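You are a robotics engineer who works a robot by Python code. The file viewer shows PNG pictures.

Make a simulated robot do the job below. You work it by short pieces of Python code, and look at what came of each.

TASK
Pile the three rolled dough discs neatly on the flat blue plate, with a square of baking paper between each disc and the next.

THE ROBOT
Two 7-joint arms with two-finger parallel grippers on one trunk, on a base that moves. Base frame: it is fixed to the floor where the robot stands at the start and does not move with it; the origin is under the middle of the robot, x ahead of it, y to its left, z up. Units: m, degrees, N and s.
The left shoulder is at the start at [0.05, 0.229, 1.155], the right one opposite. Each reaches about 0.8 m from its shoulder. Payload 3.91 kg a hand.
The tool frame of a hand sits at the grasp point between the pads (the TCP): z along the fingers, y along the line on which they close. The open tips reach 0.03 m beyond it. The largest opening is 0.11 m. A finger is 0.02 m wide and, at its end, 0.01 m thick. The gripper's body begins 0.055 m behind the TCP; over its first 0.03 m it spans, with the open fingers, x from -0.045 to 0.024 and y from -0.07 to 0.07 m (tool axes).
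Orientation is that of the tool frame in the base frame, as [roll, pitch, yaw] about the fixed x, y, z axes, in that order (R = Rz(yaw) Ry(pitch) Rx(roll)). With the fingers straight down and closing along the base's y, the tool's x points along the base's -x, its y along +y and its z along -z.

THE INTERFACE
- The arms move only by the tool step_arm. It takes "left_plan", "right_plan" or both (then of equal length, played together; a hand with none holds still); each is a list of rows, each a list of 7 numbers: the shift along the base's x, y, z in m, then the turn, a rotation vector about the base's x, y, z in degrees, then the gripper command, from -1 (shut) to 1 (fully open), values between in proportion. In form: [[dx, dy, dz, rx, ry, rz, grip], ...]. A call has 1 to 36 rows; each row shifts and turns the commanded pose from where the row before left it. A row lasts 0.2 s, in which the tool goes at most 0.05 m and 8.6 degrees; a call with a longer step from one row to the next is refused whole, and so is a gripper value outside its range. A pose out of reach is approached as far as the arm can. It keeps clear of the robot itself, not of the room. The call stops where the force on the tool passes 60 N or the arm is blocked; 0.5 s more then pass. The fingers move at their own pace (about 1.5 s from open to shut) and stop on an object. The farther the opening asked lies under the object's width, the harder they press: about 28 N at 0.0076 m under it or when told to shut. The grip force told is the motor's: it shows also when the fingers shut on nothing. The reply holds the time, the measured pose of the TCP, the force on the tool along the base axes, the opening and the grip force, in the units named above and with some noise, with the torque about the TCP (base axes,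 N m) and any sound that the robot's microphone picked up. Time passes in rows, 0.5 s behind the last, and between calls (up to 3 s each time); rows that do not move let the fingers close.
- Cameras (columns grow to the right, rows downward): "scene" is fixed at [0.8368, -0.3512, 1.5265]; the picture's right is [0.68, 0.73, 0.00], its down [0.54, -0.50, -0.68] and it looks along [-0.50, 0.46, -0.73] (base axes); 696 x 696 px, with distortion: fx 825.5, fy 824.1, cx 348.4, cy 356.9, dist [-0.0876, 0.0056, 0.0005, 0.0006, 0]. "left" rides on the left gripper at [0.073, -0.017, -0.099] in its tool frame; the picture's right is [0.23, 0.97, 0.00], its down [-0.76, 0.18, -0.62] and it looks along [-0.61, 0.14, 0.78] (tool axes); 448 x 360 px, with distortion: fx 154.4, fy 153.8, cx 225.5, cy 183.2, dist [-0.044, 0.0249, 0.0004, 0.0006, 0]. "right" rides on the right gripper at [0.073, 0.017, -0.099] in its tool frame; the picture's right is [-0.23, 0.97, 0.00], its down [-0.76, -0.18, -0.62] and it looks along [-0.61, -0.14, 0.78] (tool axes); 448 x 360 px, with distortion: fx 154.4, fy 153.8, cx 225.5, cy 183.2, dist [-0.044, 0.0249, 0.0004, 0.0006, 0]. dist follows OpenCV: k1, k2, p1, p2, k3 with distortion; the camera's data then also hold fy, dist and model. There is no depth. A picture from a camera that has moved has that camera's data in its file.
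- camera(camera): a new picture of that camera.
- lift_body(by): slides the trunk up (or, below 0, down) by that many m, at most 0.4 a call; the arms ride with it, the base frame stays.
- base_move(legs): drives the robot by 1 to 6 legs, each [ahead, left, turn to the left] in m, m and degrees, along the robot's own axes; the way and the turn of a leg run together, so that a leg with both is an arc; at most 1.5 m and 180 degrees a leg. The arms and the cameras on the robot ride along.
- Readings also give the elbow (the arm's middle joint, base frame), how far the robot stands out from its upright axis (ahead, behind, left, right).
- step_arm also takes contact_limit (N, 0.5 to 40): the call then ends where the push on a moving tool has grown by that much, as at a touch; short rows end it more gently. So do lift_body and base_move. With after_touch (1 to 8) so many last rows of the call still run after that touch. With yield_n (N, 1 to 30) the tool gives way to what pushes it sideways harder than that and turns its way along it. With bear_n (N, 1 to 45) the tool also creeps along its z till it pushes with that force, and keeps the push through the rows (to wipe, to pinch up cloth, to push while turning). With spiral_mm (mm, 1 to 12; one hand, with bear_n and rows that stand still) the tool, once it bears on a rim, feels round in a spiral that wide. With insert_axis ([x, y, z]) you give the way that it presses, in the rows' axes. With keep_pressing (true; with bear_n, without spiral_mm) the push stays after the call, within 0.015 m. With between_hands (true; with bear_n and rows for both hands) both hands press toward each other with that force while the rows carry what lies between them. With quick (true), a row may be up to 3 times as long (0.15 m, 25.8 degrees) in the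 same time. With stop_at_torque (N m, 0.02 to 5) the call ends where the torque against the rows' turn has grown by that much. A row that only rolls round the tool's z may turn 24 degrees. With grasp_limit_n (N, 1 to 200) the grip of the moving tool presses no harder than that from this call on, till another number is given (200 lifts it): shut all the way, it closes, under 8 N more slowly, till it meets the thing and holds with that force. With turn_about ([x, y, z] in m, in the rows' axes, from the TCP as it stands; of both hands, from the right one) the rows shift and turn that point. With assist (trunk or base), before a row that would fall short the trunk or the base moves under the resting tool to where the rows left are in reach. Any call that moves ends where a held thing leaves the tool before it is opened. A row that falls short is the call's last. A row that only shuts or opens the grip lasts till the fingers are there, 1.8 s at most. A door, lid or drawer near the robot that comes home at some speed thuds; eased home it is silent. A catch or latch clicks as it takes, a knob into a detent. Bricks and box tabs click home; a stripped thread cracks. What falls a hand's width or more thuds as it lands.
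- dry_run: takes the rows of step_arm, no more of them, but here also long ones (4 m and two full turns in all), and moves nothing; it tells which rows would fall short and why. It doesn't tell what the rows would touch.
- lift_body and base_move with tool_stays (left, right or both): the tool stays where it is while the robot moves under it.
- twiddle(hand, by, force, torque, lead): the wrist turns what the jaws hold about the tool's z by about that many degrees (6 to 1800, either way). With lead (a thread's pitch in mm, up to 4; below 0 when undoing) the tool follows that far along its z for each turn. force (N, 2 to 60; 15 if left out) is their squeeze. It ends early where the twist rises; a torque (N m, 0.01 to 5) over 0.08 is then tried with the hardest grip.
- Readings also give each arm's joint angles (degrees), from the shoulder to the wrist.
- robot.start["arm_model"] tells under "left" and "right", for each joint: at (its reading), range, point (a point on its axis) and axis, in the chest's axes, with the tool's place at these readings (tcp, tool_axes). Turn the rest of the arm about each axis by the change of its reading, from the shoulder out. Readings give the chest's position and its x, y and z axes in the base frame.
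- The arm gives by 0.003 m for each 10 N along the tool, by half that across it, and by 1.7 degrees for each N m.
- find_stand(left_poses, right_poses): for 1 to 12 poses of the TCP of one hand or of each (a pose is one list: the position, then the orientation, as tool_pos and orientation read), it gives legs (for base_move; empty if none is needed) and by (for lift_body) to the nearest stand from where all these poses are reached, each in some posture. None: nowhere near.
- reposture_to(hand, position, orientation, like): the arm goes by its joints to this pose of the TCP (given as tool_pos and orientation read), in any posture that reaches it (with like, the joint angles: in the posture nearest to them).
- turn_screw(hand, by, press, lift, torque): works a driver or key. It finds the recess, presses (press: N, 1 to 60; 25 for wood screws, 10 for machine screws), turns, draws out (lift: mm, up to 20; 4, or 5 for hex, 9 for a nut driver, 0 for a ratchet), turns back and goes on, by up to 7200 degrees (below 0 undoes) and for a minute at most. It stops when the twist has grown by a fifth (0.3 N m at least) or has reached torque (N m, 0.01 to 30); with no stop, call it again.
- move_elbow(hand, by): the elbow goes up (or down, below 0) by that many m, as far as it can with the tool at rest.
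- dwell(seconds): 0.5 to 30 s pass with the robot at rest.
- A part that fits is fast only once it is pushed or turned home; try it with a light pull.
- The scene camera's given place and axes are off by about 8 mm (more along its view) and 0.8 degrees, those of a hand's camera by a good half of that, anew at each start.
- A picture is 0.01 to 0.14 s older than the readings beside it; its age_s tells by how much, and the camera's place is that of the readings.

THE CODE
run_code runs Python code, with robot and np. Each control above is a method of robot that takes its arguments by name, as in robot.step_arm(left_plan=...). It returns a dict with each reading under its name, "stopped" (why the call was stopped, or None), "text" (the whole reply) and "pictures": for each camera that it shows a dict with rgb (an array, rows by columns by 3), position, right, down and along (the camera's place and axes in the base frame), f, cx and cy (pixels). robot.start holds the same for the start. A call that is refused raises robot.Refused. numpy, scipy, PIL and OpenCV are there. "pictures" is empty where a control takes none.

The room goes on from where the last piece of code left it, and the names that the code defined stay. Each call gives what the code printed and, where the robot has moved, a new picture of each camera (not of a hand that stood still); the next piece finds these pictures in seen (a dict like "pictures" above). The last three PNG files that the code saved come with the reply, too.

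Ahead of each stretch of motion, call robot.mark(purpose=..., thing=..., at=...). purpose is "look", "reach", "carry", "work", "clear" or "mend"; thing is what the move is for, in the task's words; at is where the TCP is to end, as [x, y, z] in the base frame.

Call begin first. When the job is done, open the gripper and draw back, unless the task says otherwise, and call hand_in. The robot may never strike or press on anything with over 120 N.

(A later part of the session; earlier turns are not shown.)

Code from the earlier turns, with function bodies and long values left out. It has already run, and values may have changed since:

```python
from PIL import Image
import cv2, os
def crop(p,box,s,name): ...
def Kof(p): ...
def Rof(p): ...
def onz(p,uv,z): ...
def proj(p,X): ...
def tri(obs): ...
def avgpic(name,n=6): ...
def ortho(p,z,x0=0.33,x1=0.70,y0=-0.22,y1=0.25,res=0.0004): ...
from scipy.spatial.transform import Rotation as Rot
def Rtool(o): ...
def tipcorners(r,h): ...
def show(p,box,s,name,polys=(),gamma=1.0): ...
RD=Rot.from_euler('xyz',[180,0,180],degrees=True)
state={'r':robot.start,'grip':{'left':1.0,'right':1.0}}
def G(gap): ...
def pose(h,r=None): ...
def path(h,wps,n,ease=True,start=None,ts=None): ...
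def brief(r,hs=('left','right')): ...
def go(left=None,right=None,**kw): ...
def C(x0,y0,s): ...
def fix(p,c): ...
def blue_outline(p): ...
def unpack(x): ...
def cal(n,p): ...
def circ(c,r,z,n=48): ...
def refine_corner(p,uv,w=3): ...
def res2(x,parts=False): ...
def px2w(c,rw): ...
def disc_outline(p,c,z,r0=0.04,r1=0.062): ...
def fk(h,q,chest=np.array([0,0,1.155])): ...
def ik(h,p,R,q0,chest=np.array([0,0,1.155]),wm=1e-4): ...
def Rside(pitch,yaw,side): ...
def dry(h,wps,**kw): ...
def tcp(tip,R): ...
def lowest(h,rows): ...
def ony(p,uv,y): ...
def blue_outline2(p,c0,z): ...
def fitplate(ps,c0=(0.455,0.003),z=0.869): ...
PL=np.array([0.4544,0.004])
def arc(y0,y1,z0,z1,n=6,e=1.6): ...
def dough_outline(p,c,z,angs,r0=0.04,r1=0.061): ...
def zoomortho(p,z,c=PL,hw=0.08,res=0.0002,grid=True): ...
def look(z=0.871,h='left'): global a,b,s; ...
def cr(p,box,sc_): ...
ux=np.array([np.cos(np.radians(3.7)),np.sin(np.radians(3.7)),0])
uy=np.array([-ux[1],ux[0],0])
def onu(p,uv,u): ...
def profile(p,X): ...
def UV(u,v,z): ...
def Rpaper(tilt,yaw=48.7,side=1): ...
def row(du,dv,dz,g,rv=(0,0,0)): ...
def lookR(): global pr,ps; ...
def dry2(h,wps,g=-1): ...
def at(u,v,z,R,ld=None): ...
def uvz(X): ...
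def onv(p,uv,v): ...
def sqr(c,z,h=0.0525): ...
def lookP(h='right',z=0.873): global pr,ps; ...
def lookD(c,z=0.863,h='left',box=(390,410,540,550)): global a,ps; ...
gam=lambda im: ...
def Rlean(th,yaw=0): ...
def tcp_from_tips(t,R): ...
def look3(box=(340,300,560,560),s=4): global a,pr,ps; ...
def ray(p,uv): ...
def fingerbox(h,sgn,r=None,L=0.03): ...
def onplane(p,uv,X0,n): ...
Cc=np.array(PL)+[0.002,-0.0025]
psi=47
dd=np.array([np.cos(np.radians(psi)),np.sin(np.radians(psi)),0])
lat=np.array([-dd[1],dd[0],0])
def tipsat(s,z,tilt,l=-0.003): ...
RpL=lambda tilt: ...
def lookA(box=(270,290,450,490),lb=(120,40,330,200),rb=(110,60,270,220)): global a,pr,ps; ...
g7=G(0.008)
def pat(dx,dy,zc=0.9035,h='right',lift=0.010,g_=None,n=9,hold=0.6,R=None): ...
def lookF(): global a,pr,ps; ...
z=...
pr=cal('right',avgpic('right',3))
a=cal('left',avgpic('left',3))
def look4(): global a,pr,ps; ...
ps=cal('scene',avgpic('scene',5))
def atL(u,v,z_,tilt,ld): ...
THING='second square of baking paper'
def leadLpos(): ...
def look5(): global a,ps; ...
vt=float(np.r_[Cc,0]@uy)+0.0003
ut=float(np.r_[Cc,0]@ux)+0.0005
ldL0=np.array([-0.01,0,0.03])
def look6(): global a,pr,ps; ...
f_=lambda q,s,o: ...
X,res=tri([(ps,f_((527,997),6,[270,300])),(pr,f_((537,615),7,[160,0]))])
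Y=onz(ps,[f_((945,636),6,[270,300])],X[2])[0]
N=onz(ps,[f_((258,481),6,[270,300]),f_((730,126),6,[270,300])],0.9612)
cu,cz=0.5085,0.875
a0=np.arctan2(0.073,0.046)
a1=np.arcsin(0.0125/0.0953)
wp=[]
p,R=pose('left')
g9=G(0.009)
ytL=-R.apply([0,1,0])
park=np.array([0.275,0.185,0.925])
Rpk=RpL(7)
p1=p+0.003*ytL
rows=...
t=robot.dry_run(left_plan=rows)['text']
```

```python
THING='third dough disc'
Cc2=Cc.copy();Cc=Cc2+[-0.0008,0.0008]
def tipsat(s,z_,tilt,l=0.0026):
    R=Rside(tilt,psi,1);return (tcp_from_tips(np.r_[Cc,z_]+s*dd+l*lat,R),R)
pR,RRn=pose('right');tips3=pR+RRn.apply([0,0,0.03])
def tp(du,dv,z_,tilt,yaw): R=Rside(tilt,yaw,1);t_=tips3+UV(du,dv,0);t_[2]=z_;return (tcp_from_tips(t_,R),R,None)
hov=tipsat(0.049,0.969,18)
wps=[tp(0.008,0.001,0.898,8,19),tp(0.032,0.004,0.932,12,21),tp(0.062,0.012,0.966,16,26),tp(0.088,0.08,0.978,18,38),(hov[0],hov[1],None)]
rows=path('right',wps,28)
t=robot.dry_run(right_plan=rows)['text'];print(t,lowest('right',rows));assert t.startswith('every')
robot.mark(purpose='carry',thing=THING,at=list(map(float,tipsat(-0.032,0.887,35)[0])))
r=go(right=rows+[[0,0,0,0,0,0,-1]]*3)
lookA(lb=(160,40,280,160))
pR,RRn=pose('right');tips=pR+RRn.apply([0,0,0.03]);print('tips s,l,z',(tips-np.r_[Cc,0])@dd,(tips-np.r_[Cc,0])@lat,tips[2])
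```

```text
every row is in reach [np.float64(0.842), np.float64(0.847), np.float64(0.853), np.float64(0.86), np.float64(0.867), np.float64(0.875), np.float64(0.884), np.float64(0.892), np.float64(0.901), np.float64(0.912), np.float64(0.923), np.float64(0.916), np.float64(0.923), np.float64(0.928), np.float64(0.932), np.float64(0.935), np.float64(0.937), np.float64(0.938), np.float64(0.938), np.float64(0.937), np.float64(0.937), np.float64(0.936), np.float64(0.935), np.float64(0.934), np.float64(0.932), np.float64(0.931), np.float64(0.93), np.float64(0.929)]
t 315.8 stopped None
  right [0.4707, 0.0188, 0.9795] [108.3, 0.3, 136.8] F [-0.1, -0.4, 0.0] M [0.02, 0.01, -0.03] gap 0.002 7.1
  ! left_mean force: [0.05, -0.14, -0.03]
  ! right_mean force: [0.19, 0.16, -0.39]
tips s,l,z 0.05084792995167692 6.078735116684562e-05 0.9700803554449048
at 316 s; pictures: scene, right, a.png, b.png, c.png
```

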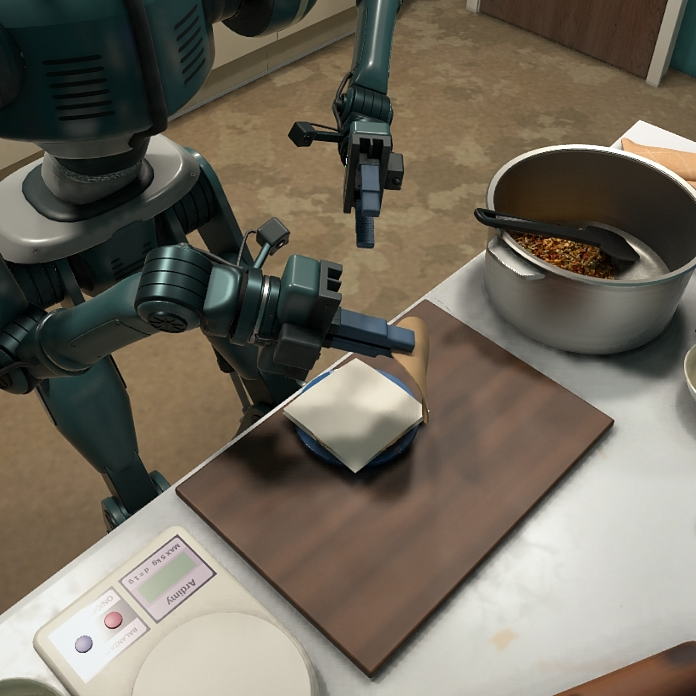

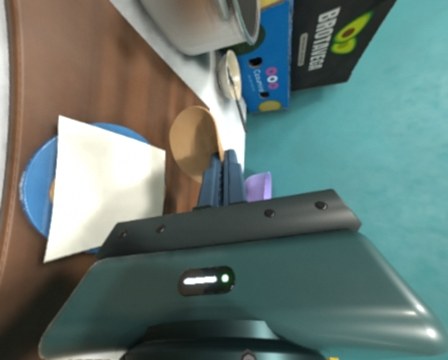

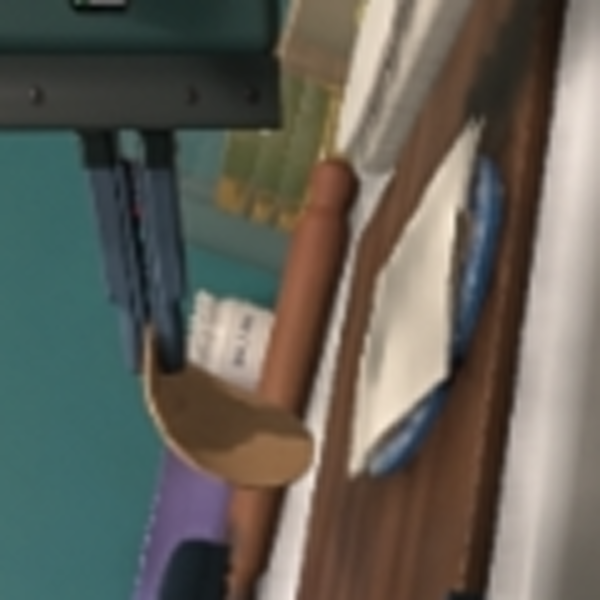

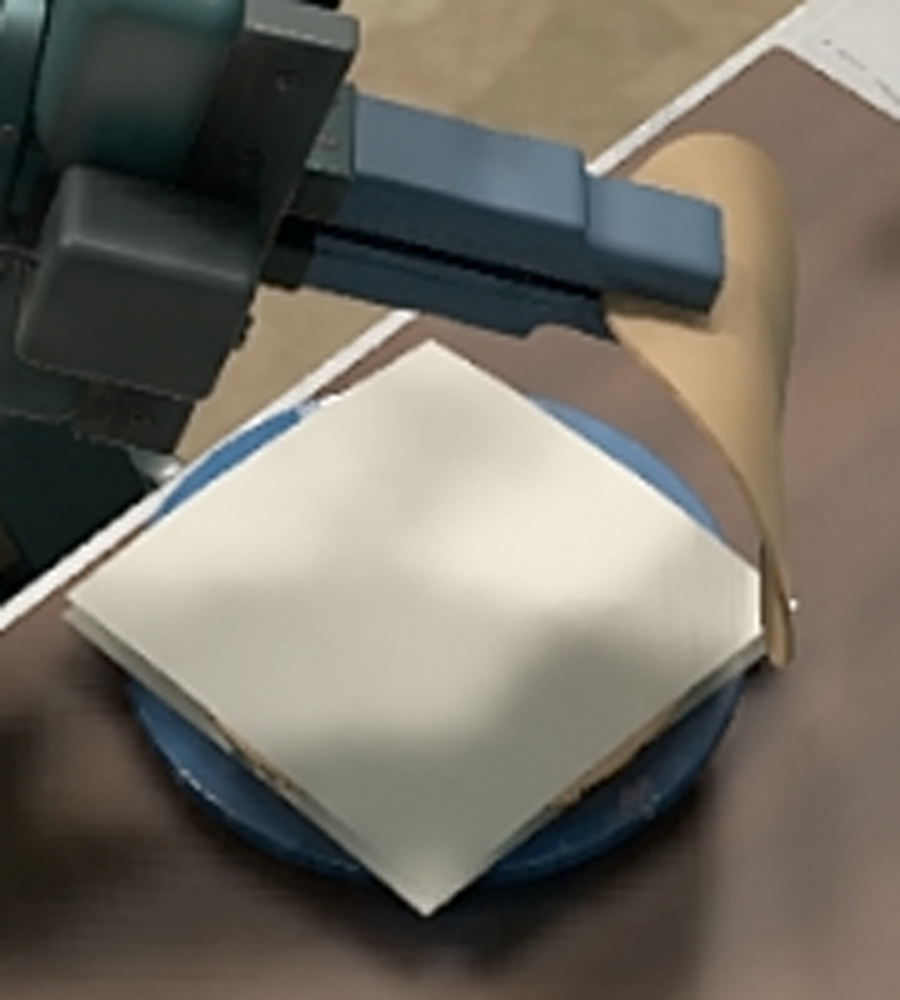

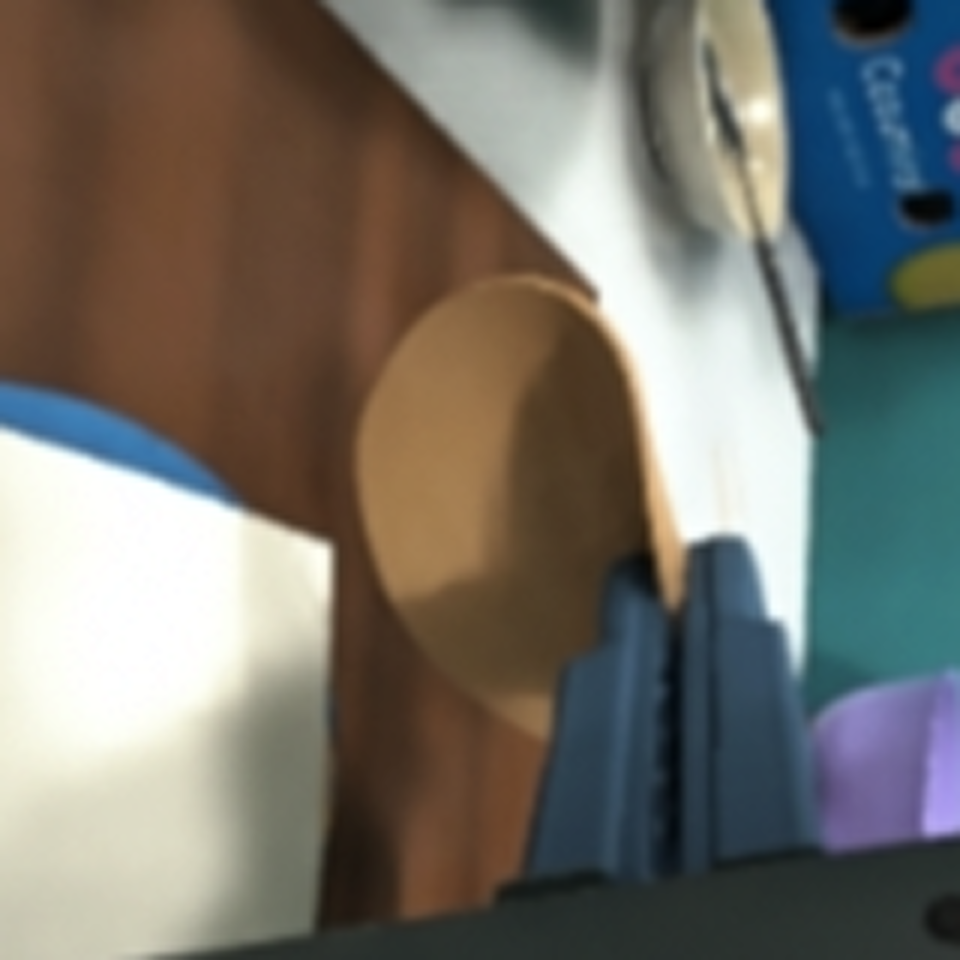

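```python
a=cal('left',avgpic('left',5));ps=cal('scene',avgpic('scene',3));pr=cal('right',avgpic('right',3))
O=np.r_[Cc,0]
box=(180,100,245,150)
im2=cv2.resize(a['rgb'][box[1]:box[3],box[0]:box[2]],None,fx=15,fy=15,interpolation=cv2.INTER_CUBIC).copy()
for s_ in np.arange(0.05,0.0851,0.005):
    for z_ in np.arange(0.885,0.911,0.005):
        q=(proj(a,O+s_*dd+z_*z)[0]-box[:2]+.5)*15-.5
        cv2.circle(im2,tuple(int(v) for v in q),5 if (abs(s_-0.07)<1e-4 and abs(z_-0.9)<1e-4) else 2,(0,255,0),-1)
Image.fromarray(im2).save('a.png')
box=(400,370,445,440)
im2=cv2.resize(ps['rgb'][box[1]:box[3],box[0]:box[2]],None,fx=14,fy=14,interpolation=cv2.INTER_CUBIC).copy()
for s_ in np.arange(0.05,0.0851,0.005):
    for z_ in np.arange(0.885,0.911,0.005):
        q=(proj(ps,O+s_*dd+z_*z)[0]-box[:2]+.5)*14-.5
        cv2.circle(im2,tuple(int(v) for v in q),5 if (abs(s_-0.07)<1e-4 and abs(z_-0.9)<1e-4) else 2,(0,200,0),-1)
Image.fromarray(im2).save('b.png')
rp=np.array([(400,335),(357,450),(368,560),(400,625),(460,690),(540,738)])
for s_ in (0.066,0.070):
    X=onplane(pr,(rp+.5)/6-.5+[110,60],O+s_*dd,dd);print(np.c_[(X-O)@lat,X[:,2]].round(4).tolist())
```

```text
[[0.0449, 0.9248], [0.0259, 0.9049], [0.0023, 0.8946], [-0.0142, 0.8946], [-0.0323, 0.9024], [-0.0462, 0.9185]]
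[[0.044, 0.9217], [0.0244, 0.9012], [0.0001, 0.8907], [-0.0169, 0.8906], [-0.0355, 0.8987], [-0.0498, 0.9152]]
at 316 s; pictures: a.png, b.png
```

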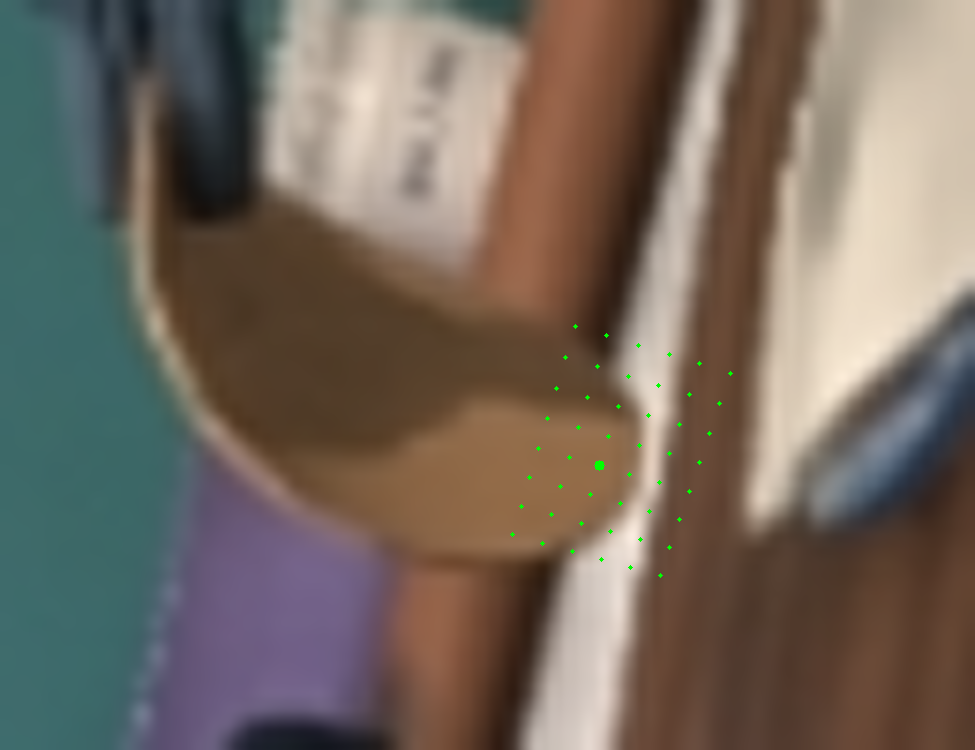

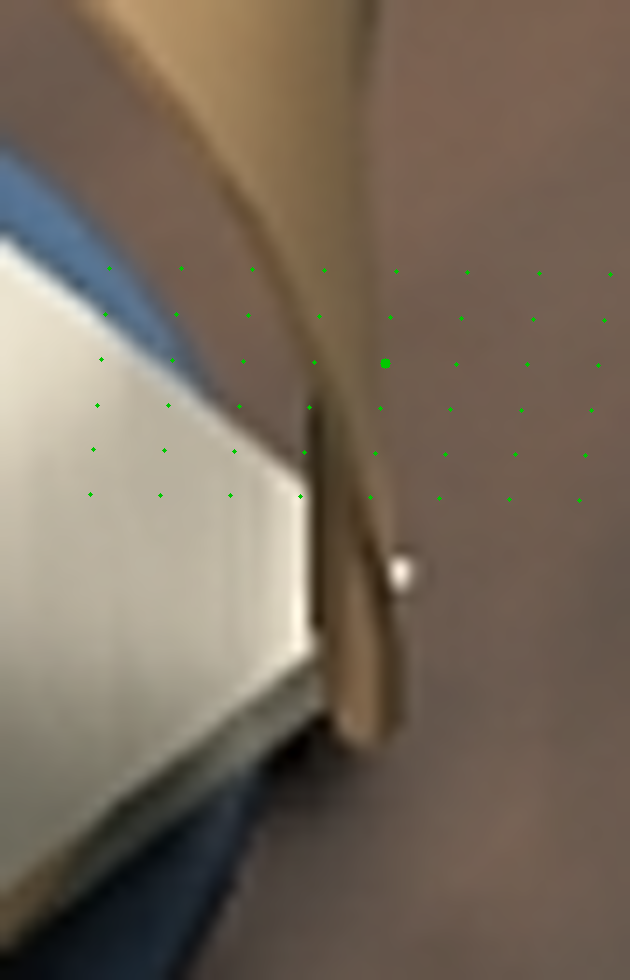

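```python
A=arc(0.042,-0.033,0.9505,0.888,n=6,e=1.6);tl=[20,23,26,30,33,35]
W=[tipsat(0.0435,0.953,18,0.003)]+[tipsat(s_,z_,t,0.003) for (s_,z_),t in zip(A,tl)]
rows=path('right',[(p_,R_,None) for p_,R_ in W[:5]],15)
r=go(right=rows)
lookA(lb=(190,50,280,140))
Image.fromarray(np.hstack([zoomortho(ps,0.878,Cc)[:800,:800],zoomortho(pr,0.878,Cc)[:800,:800]])).save('c.png')
show(a,(190,50,280,140),10,'a.png')
```

```text
t 319.1 stopped None
  right [0.419, -0.0288, 0.9285] [119.8, -0.2, 137.0] F [0.6, 0.3, -0.3] M [0.02, 0.01, -0.02] gap 0.002 6.2
at 319 s; pictures: scene, right, b.png, c.png, a.png
```

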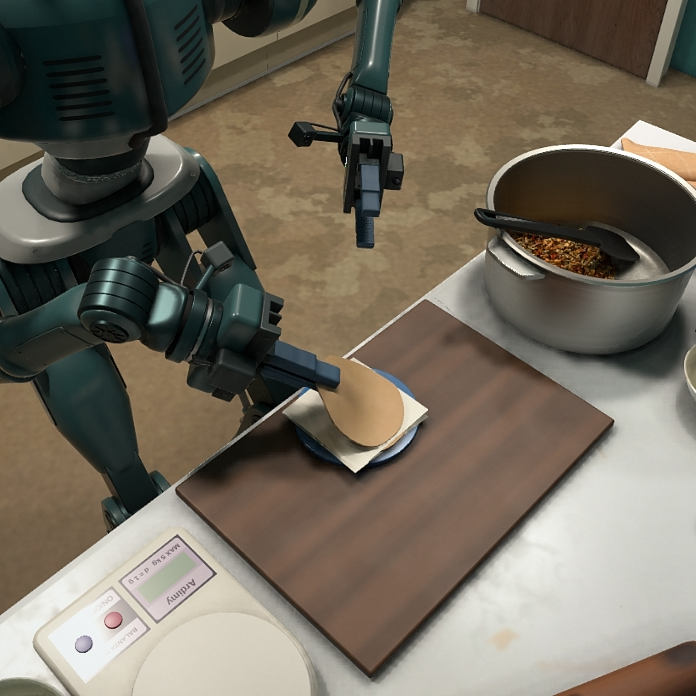

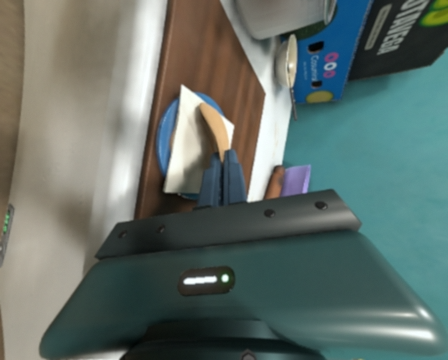

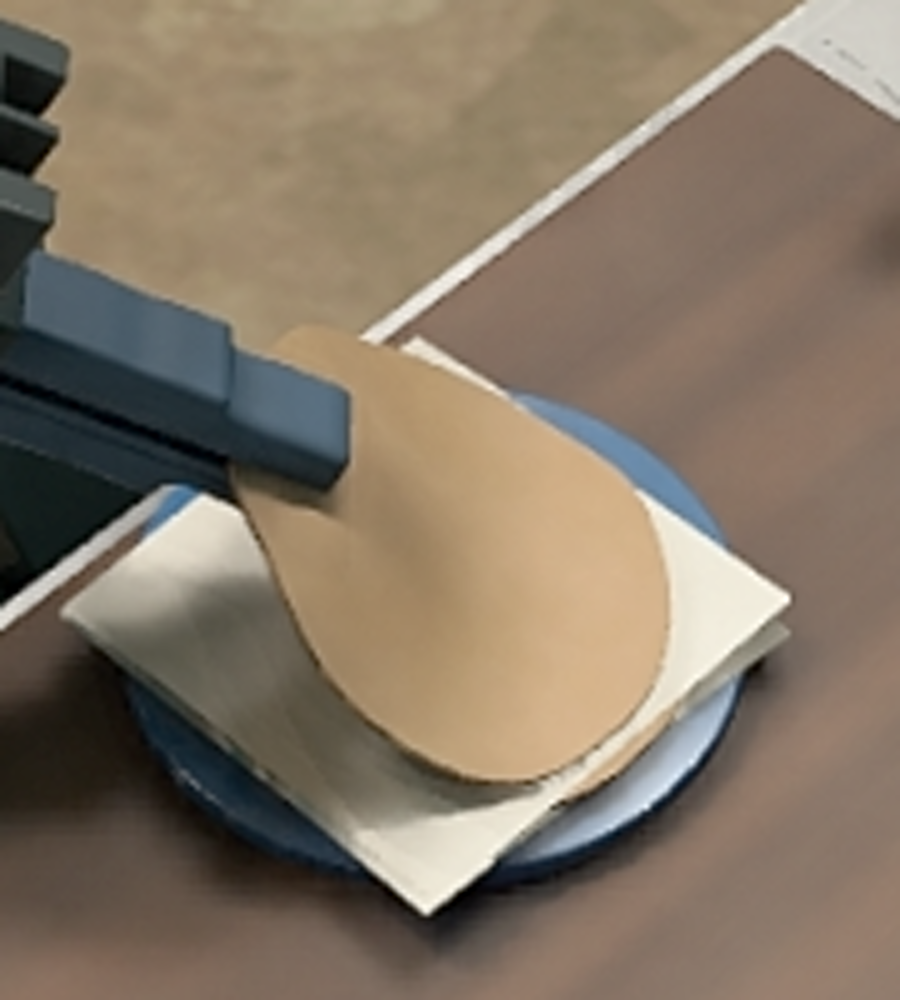

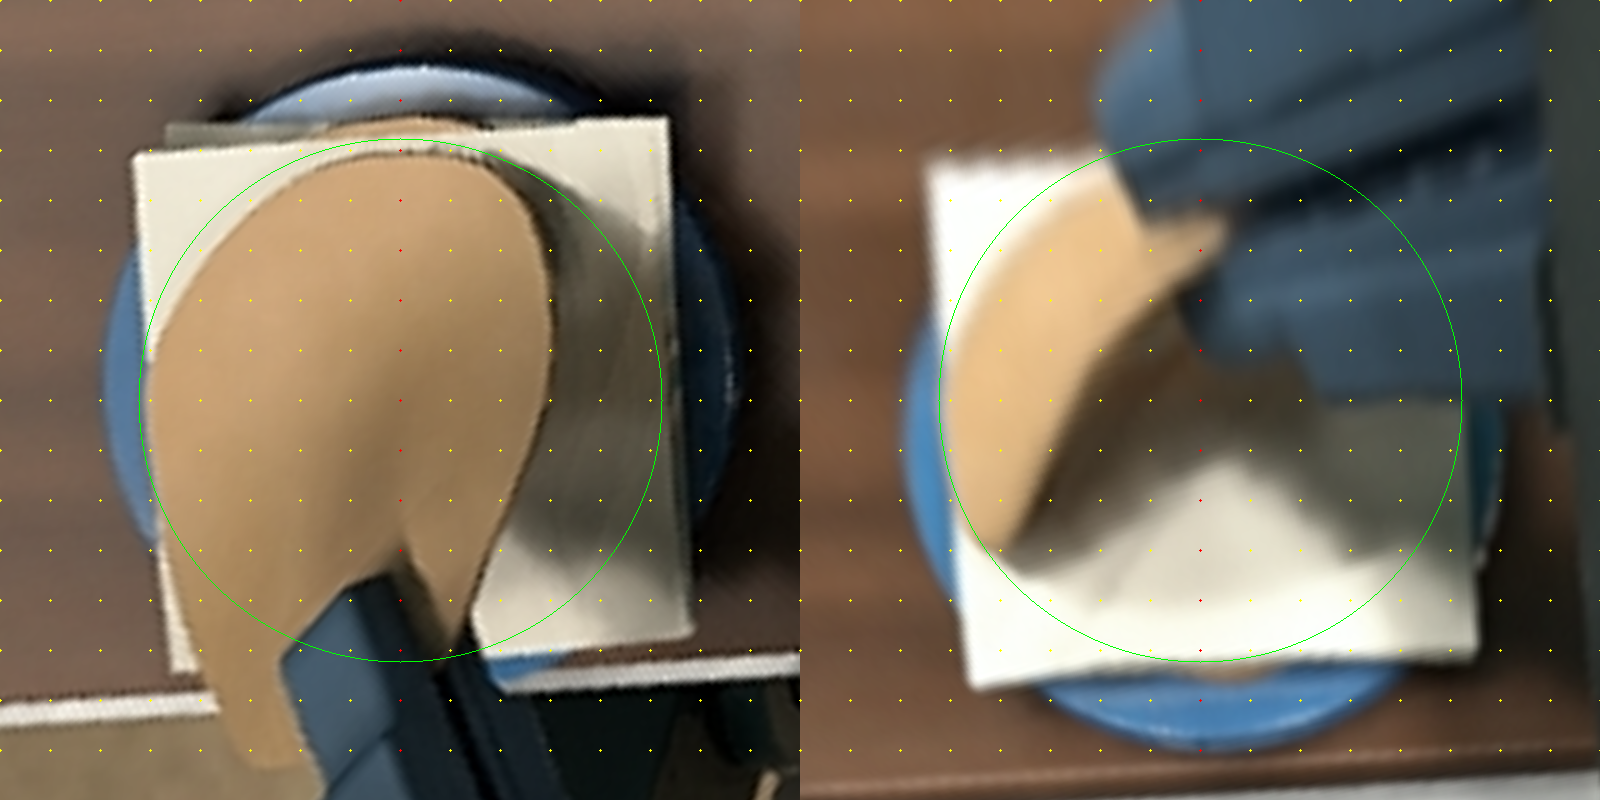

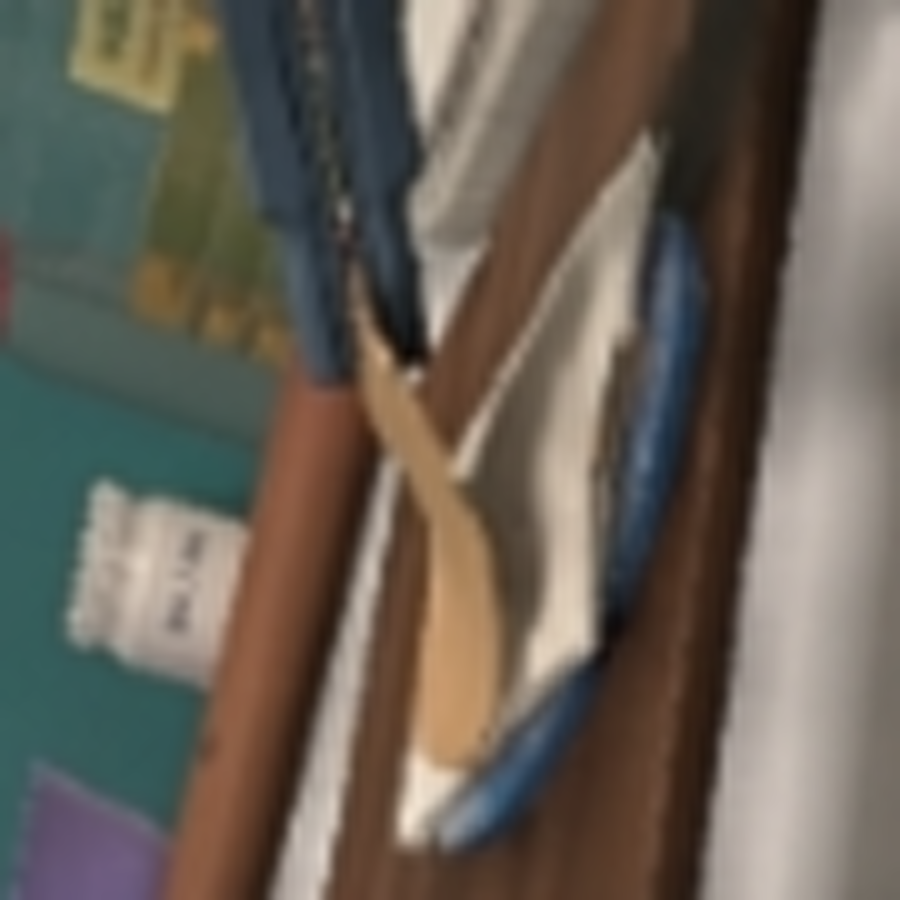

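```python
rows=path('right',[(p_,R_,None) for p_,R_ in [tipsat(-0.026,0.899,33,0.0025),tipsat(-0.030,0.8885,35,0.002)]],6)
r=go(right=rows,contact_limit=3)
lookA(lb=(190,50,280,140))
Image.fromarray(np.hstack([zoomortho(ps,0.878,Cc)[:800,:800],zoomortho(pr,0.878,Cc)[:800,:800]])).save('c.png')
show(a,(190,50,280,140),10,'a.png')
pR,RRn=pose('right');tips=pR+RRn.apply([0,0,0.03]);print('tips s,l,z',(tips-np.r_[Cc,0])@dd,(tips-np.r_[Cc,0])@lat,tips[2])
```

```text
t 320.8 stopped None
  right [0.4172, -0.038, 0.9059] [125.2, 0.1, 137.1] F [0.5, -0.2, -0.3] M [0.03, 0.0, 0.03] gap 0.002 6.9
tips s,l,z -0.031147928911730793 0.0006120519525575678 0.8886070568535983
at 321 s; pictures: scene, right, b.png, c.png, a.png
```

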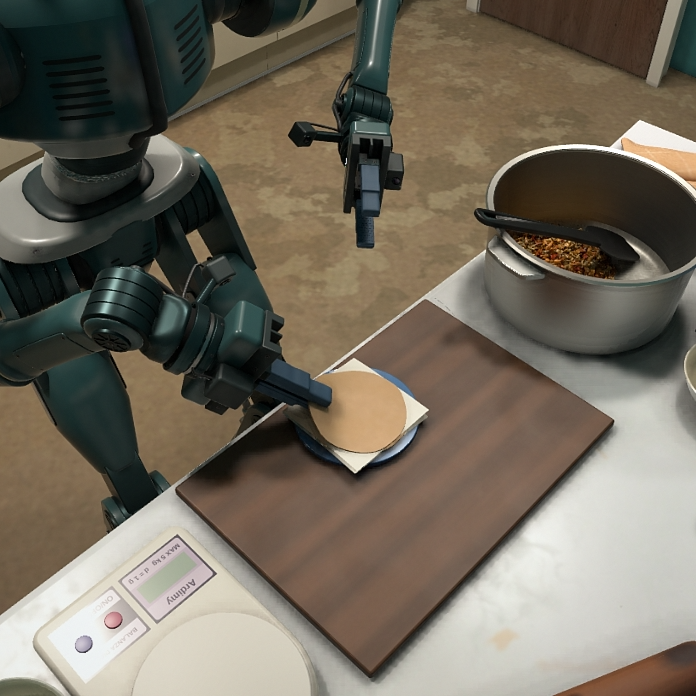

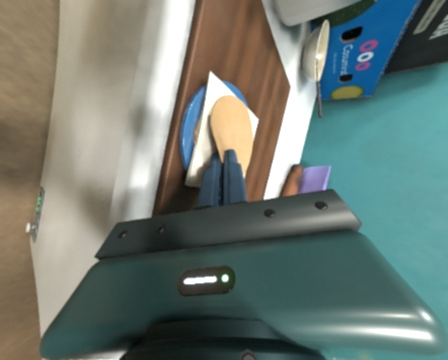

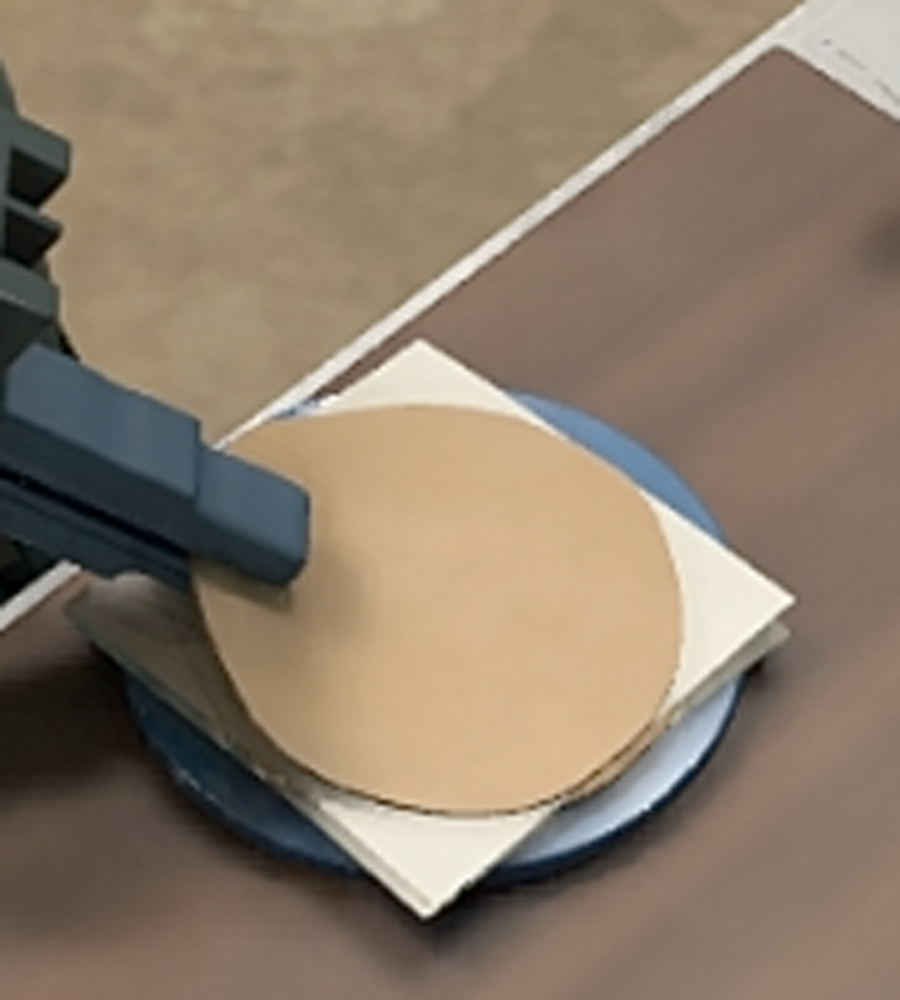

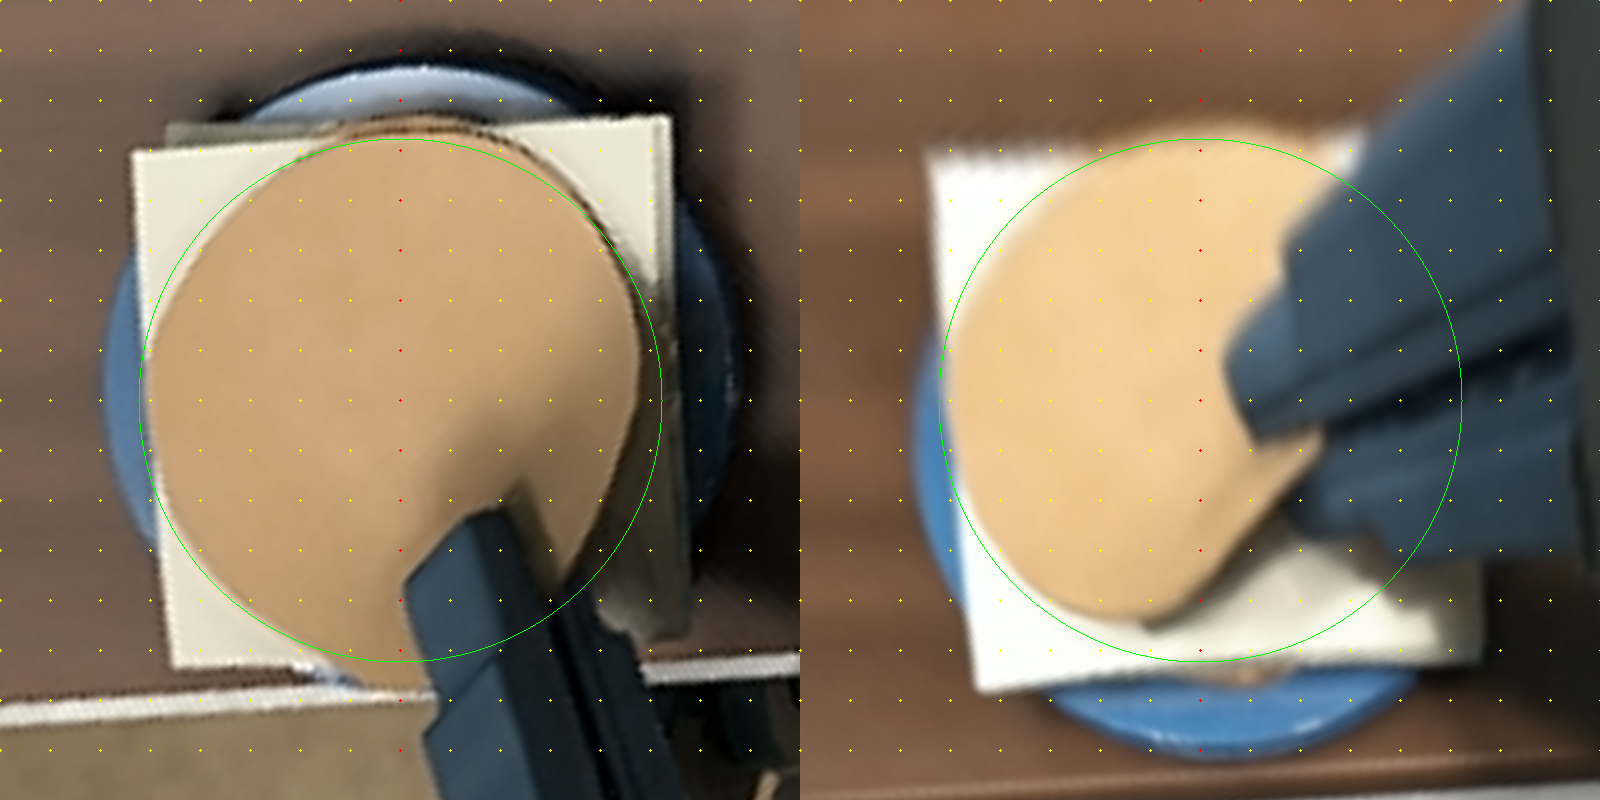

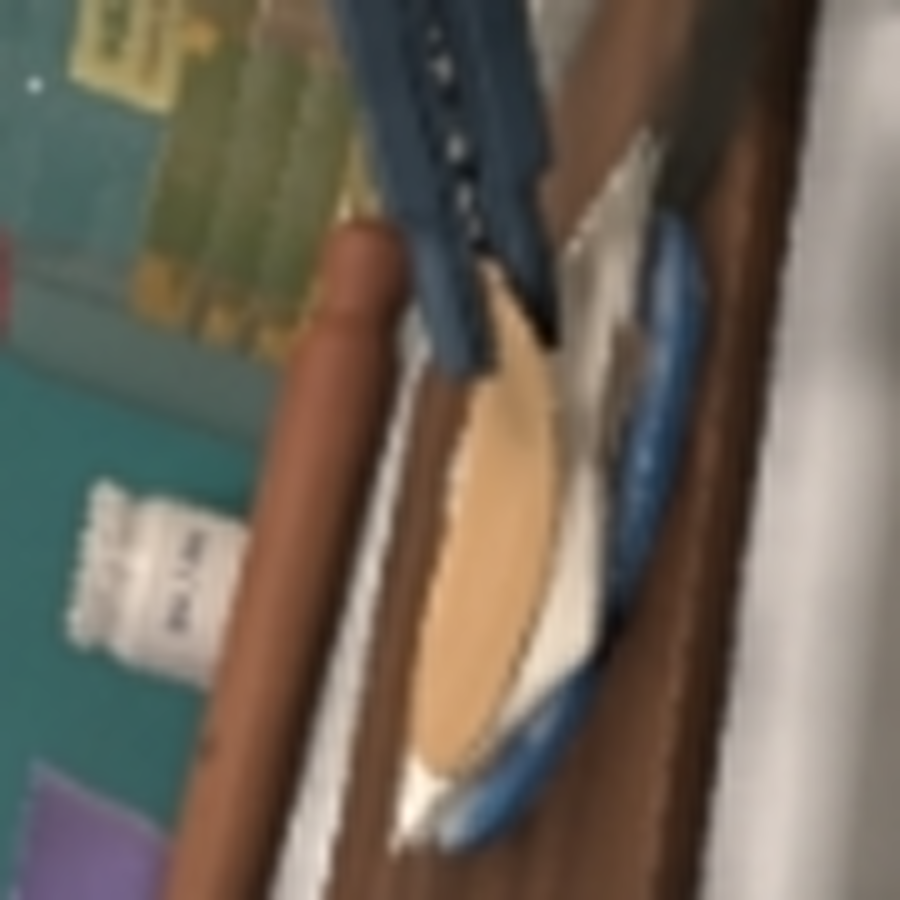

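```python
yt=RRn.apply([0,1,0])
robot.mark(purpose='clear',thing=THING,at=list(map(float,pR-0.035*dd+[0,0,0.005])))
rows=[list(map(float,np.r_[0.0015*yt,0,0,0,-1])),list(map(float,np.r_[0.0015*yt,0,0,0,g7])),[0,0,0,0,0,0,g7],[0,0,0,0,0,0,g7]]+[list(map(float,np.r_[-d_*dd+[0,0,0.0002],0,0,0,g7])) for d_ in (0.002,0.003,0.004,0.004,0.004,0.004,0.004,0.004,0.003)]
r=go(right=rows,grasp_limit_n=200)
lookA(lb=(190,50,280,140))
Image.fromarray(np.hstack([zoomortho(ps,0.878,Cc)[:800,:800],zoomortho(pr,0.878,Cc)[:800,:800]])).save('c.png')
show(pr,(170,50,280,190),7,'a.png',[],1.3)
```

```text
t 323.8 stopped None
  right [0.396, -0.0583, 0.9106] [125.2, 0.1, 137.0] F [-0.9, -0.9, -1.2] M [0.0, 0.01, -0.01] gap 0.008 0.0
at 324 s; pictures: scene, right, b.png, c.png, a.png
```

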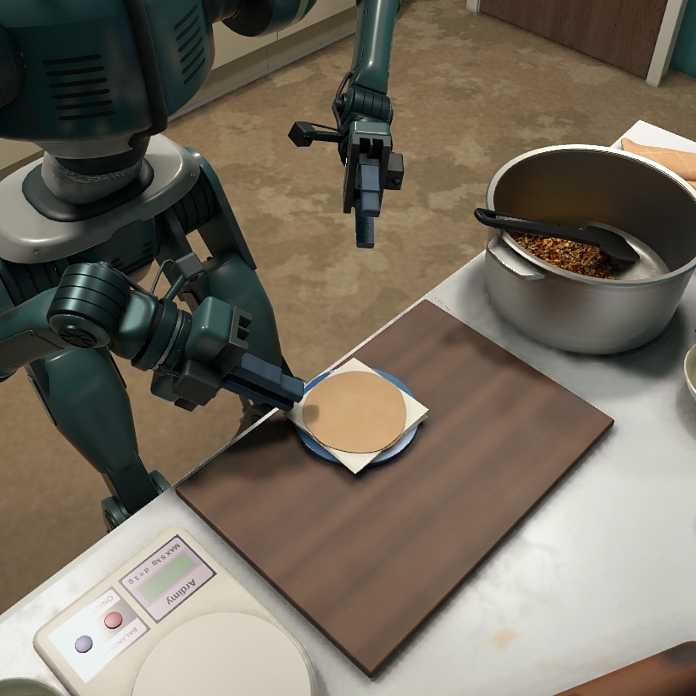

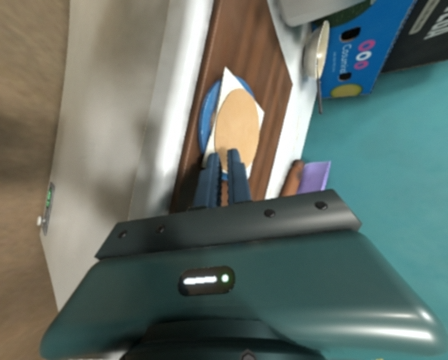

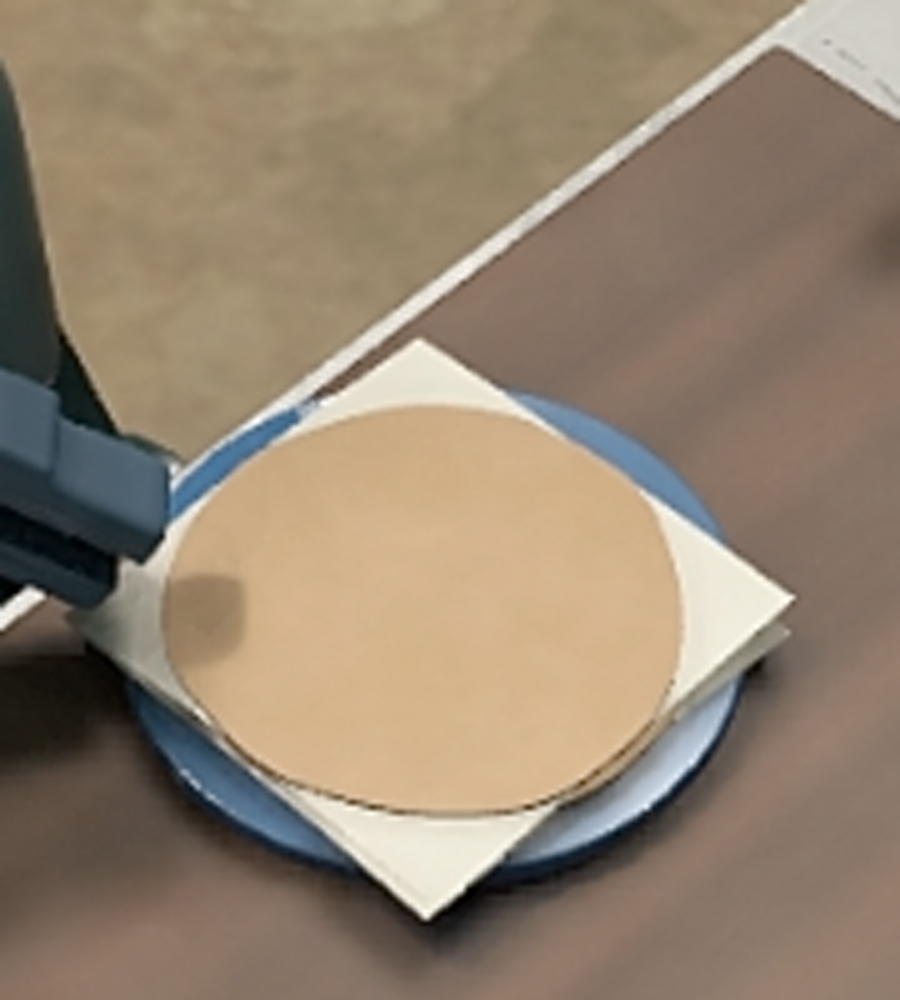

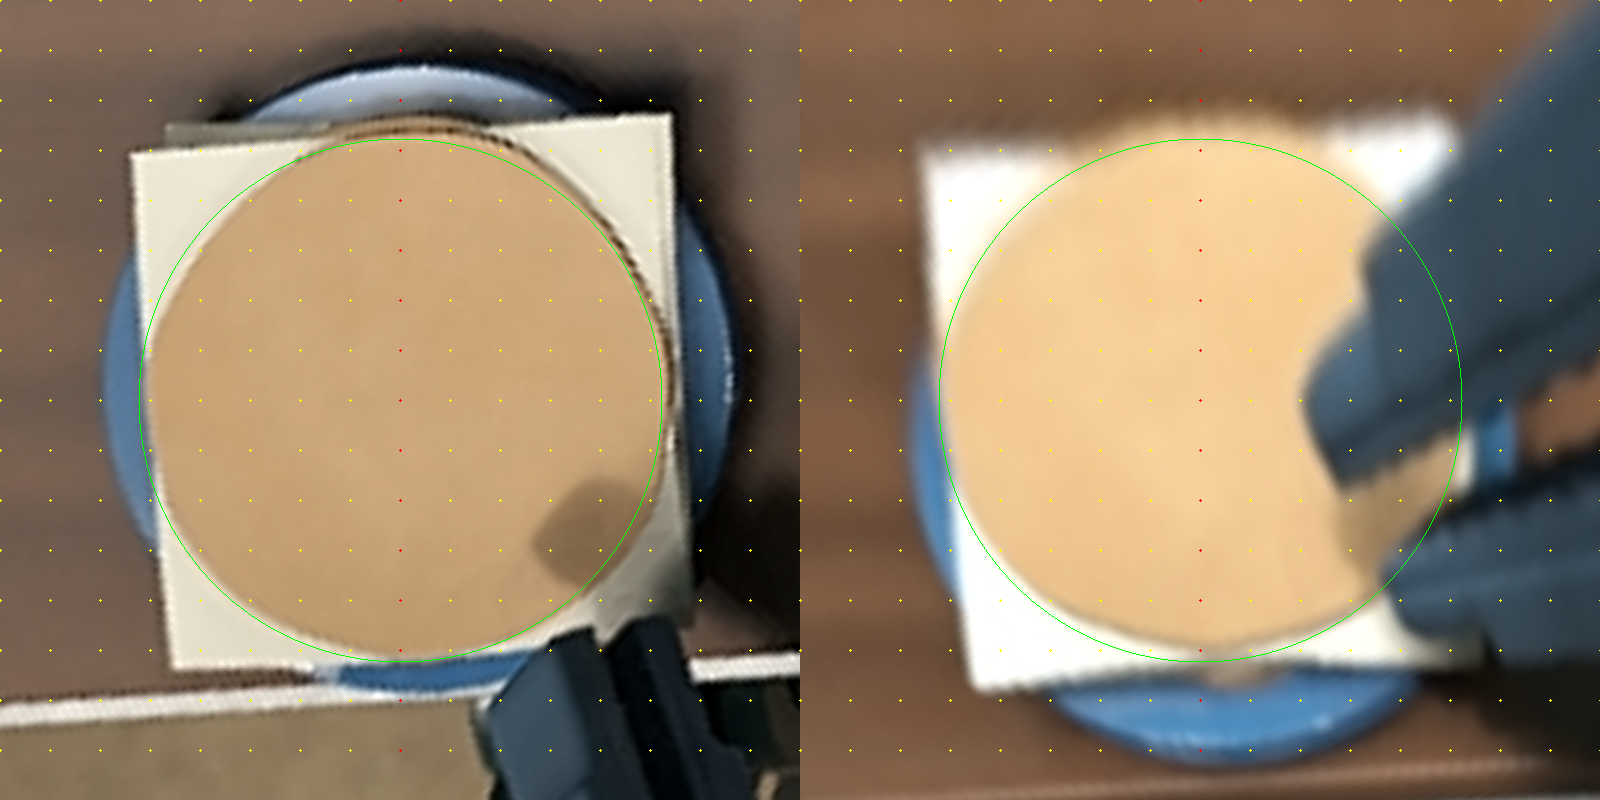

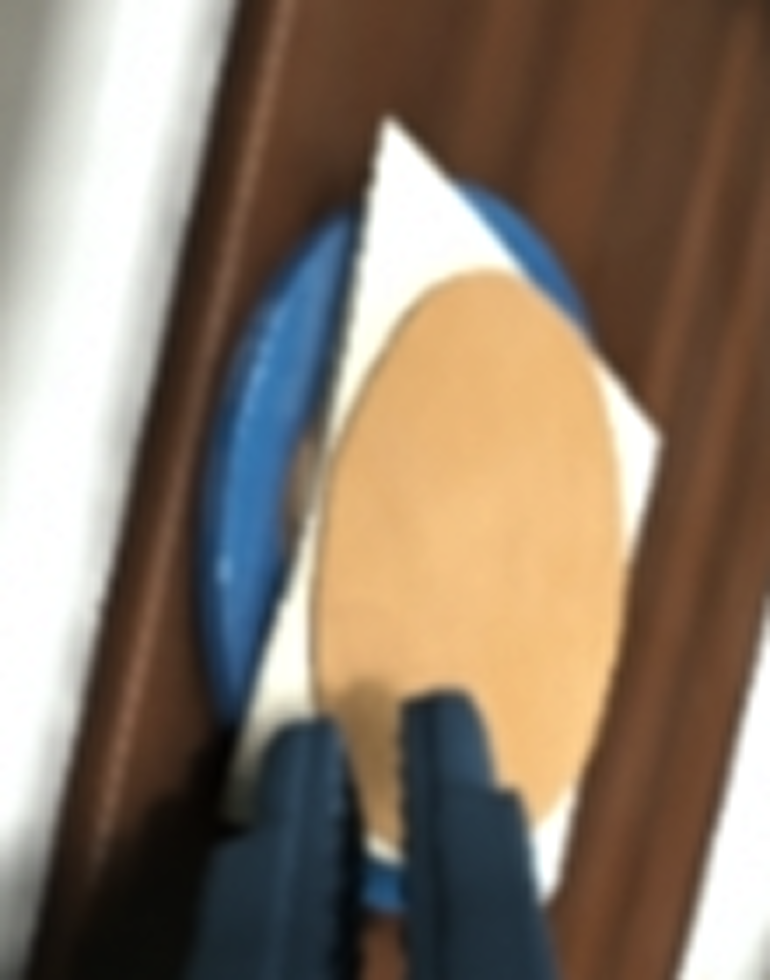

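```python
THING='flat blue plate';PL0=np.array([0.5566,-0.057])
az=-39;dp=np.array([np.cos(np.radians(az)),np.sin(np.radians(az)),0]);RP=Rot.from_euler('z',az,degrees=True)*RD
g74=G(0.074)
S0=np.r_[PL,0.895]-0.0685*dp
pR,RRn=pose('right');tips=pR+RRn.apply([0,0,0.03])
wps=[(tcp_from_tips(tips+[0.002,0.004,0.022],Rside(48,48,1)),Rside(48,48,1),G(0.02)),(tcp_from_tips(np.r_[S0[:2]+[0,-0.025],0.918],Rside(80,50,1)),Rside(80,50,1),G(0.066)),(S0+[0,0,0.028],RP,g74),(S0+[0,0,0.003],RP,g74)]
rows=path('right',wps,22,ts=[0.2,0.55,0.78,1])
print(max(np.linalg.norm(w[3:6]) for w in rows))
t=robot.dry_run(right_plan=rows+[list(map(float,np.r_[0.105*dp,0,0,0,g74]))])['text'];print(t);assert t.startswith('every')
p,R=pose('right')
for w in rows:
    p=p+w[:3];R=Rot.from_rotvec(w[3:6],degrees=True)*R;gp_=(w[6]+1)*0.055
    X=p+R.apply(np.array([[x,y,0.03] for x in(-.01,.01) for y in(-gp_/2-0.01,-gp_/2,gp_/2,gp_/2+0.01)]))
    print(round(float(np.linalg.norm(X[:,:2]-PL,axis=1).min()),3),X[:,2].min().round(3),end=' | ')
```

```text
5.694129154055229
every row is in reach
0.053 0.884 | 0.052 0.888 | 0.05 0.892 | 0.048 0.896 | 0.045 0.9 | 0.042 0.902 | 0.035 0.902 | 0.026 0.903 | 0.02 0.904 | 0.026 0.906 | 0.036 0.908 | 0.046 0.911 | 0.054 0.908 | 0.062 0.903 | 0.068 0.897 | 0.069 0.892 | 0.069 0.886 | 0.069 0.881 | 0.069 0.877 | 0.069 0.873 | 0.069 0.87 | 0.069 0.868 |
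at 324 s; pictures: scene
```

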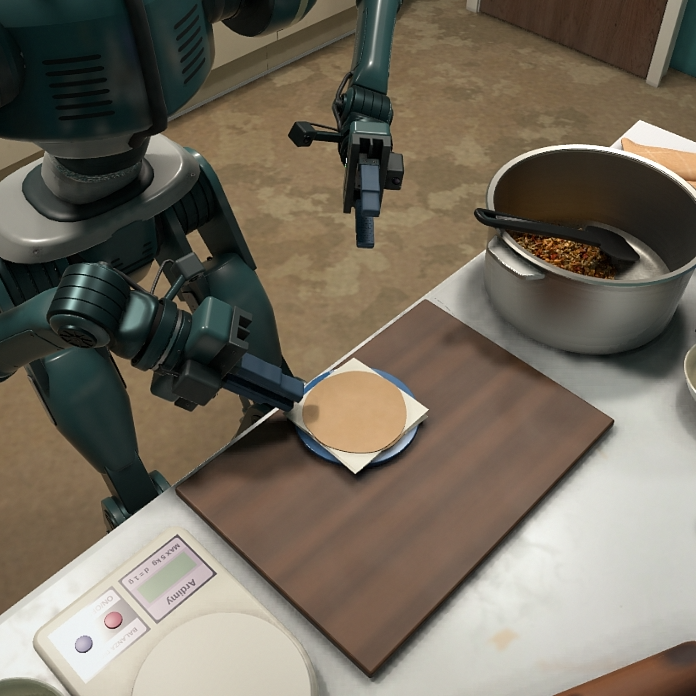

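```python
robot.mark(purpose='reach',thing=THING,at=list(map(float,S0)))
r=go(right=rows)
ps=cal('scene',avgpic('scene',3));pr=cal('right',avgpic('right',3))
def fb(z_=None):
    return fingerbox('right',1)+fingerbox('right',-1)
show(pr,(140,90,310,230),6,'a.png',[],1.2);show(ps,(250,320,450,490),5,'b.png',[],0.8)
Image.fromarray(zoomortho(pr,0.869,np.array(PL),hw=0.1,res=0.00025)).save('c.png')
```

```text
t 328.5 stopped None
  right [0.4014, 0.0469, 0.8979] [179.9, -0.5, 141.0] F [-0.1, 0.9, -0.8] M [0.0, -0.04, 0.01] gap 0.0745 0.0
at 329 s; pictures: scene, right, a.png, b.png, c.png
```

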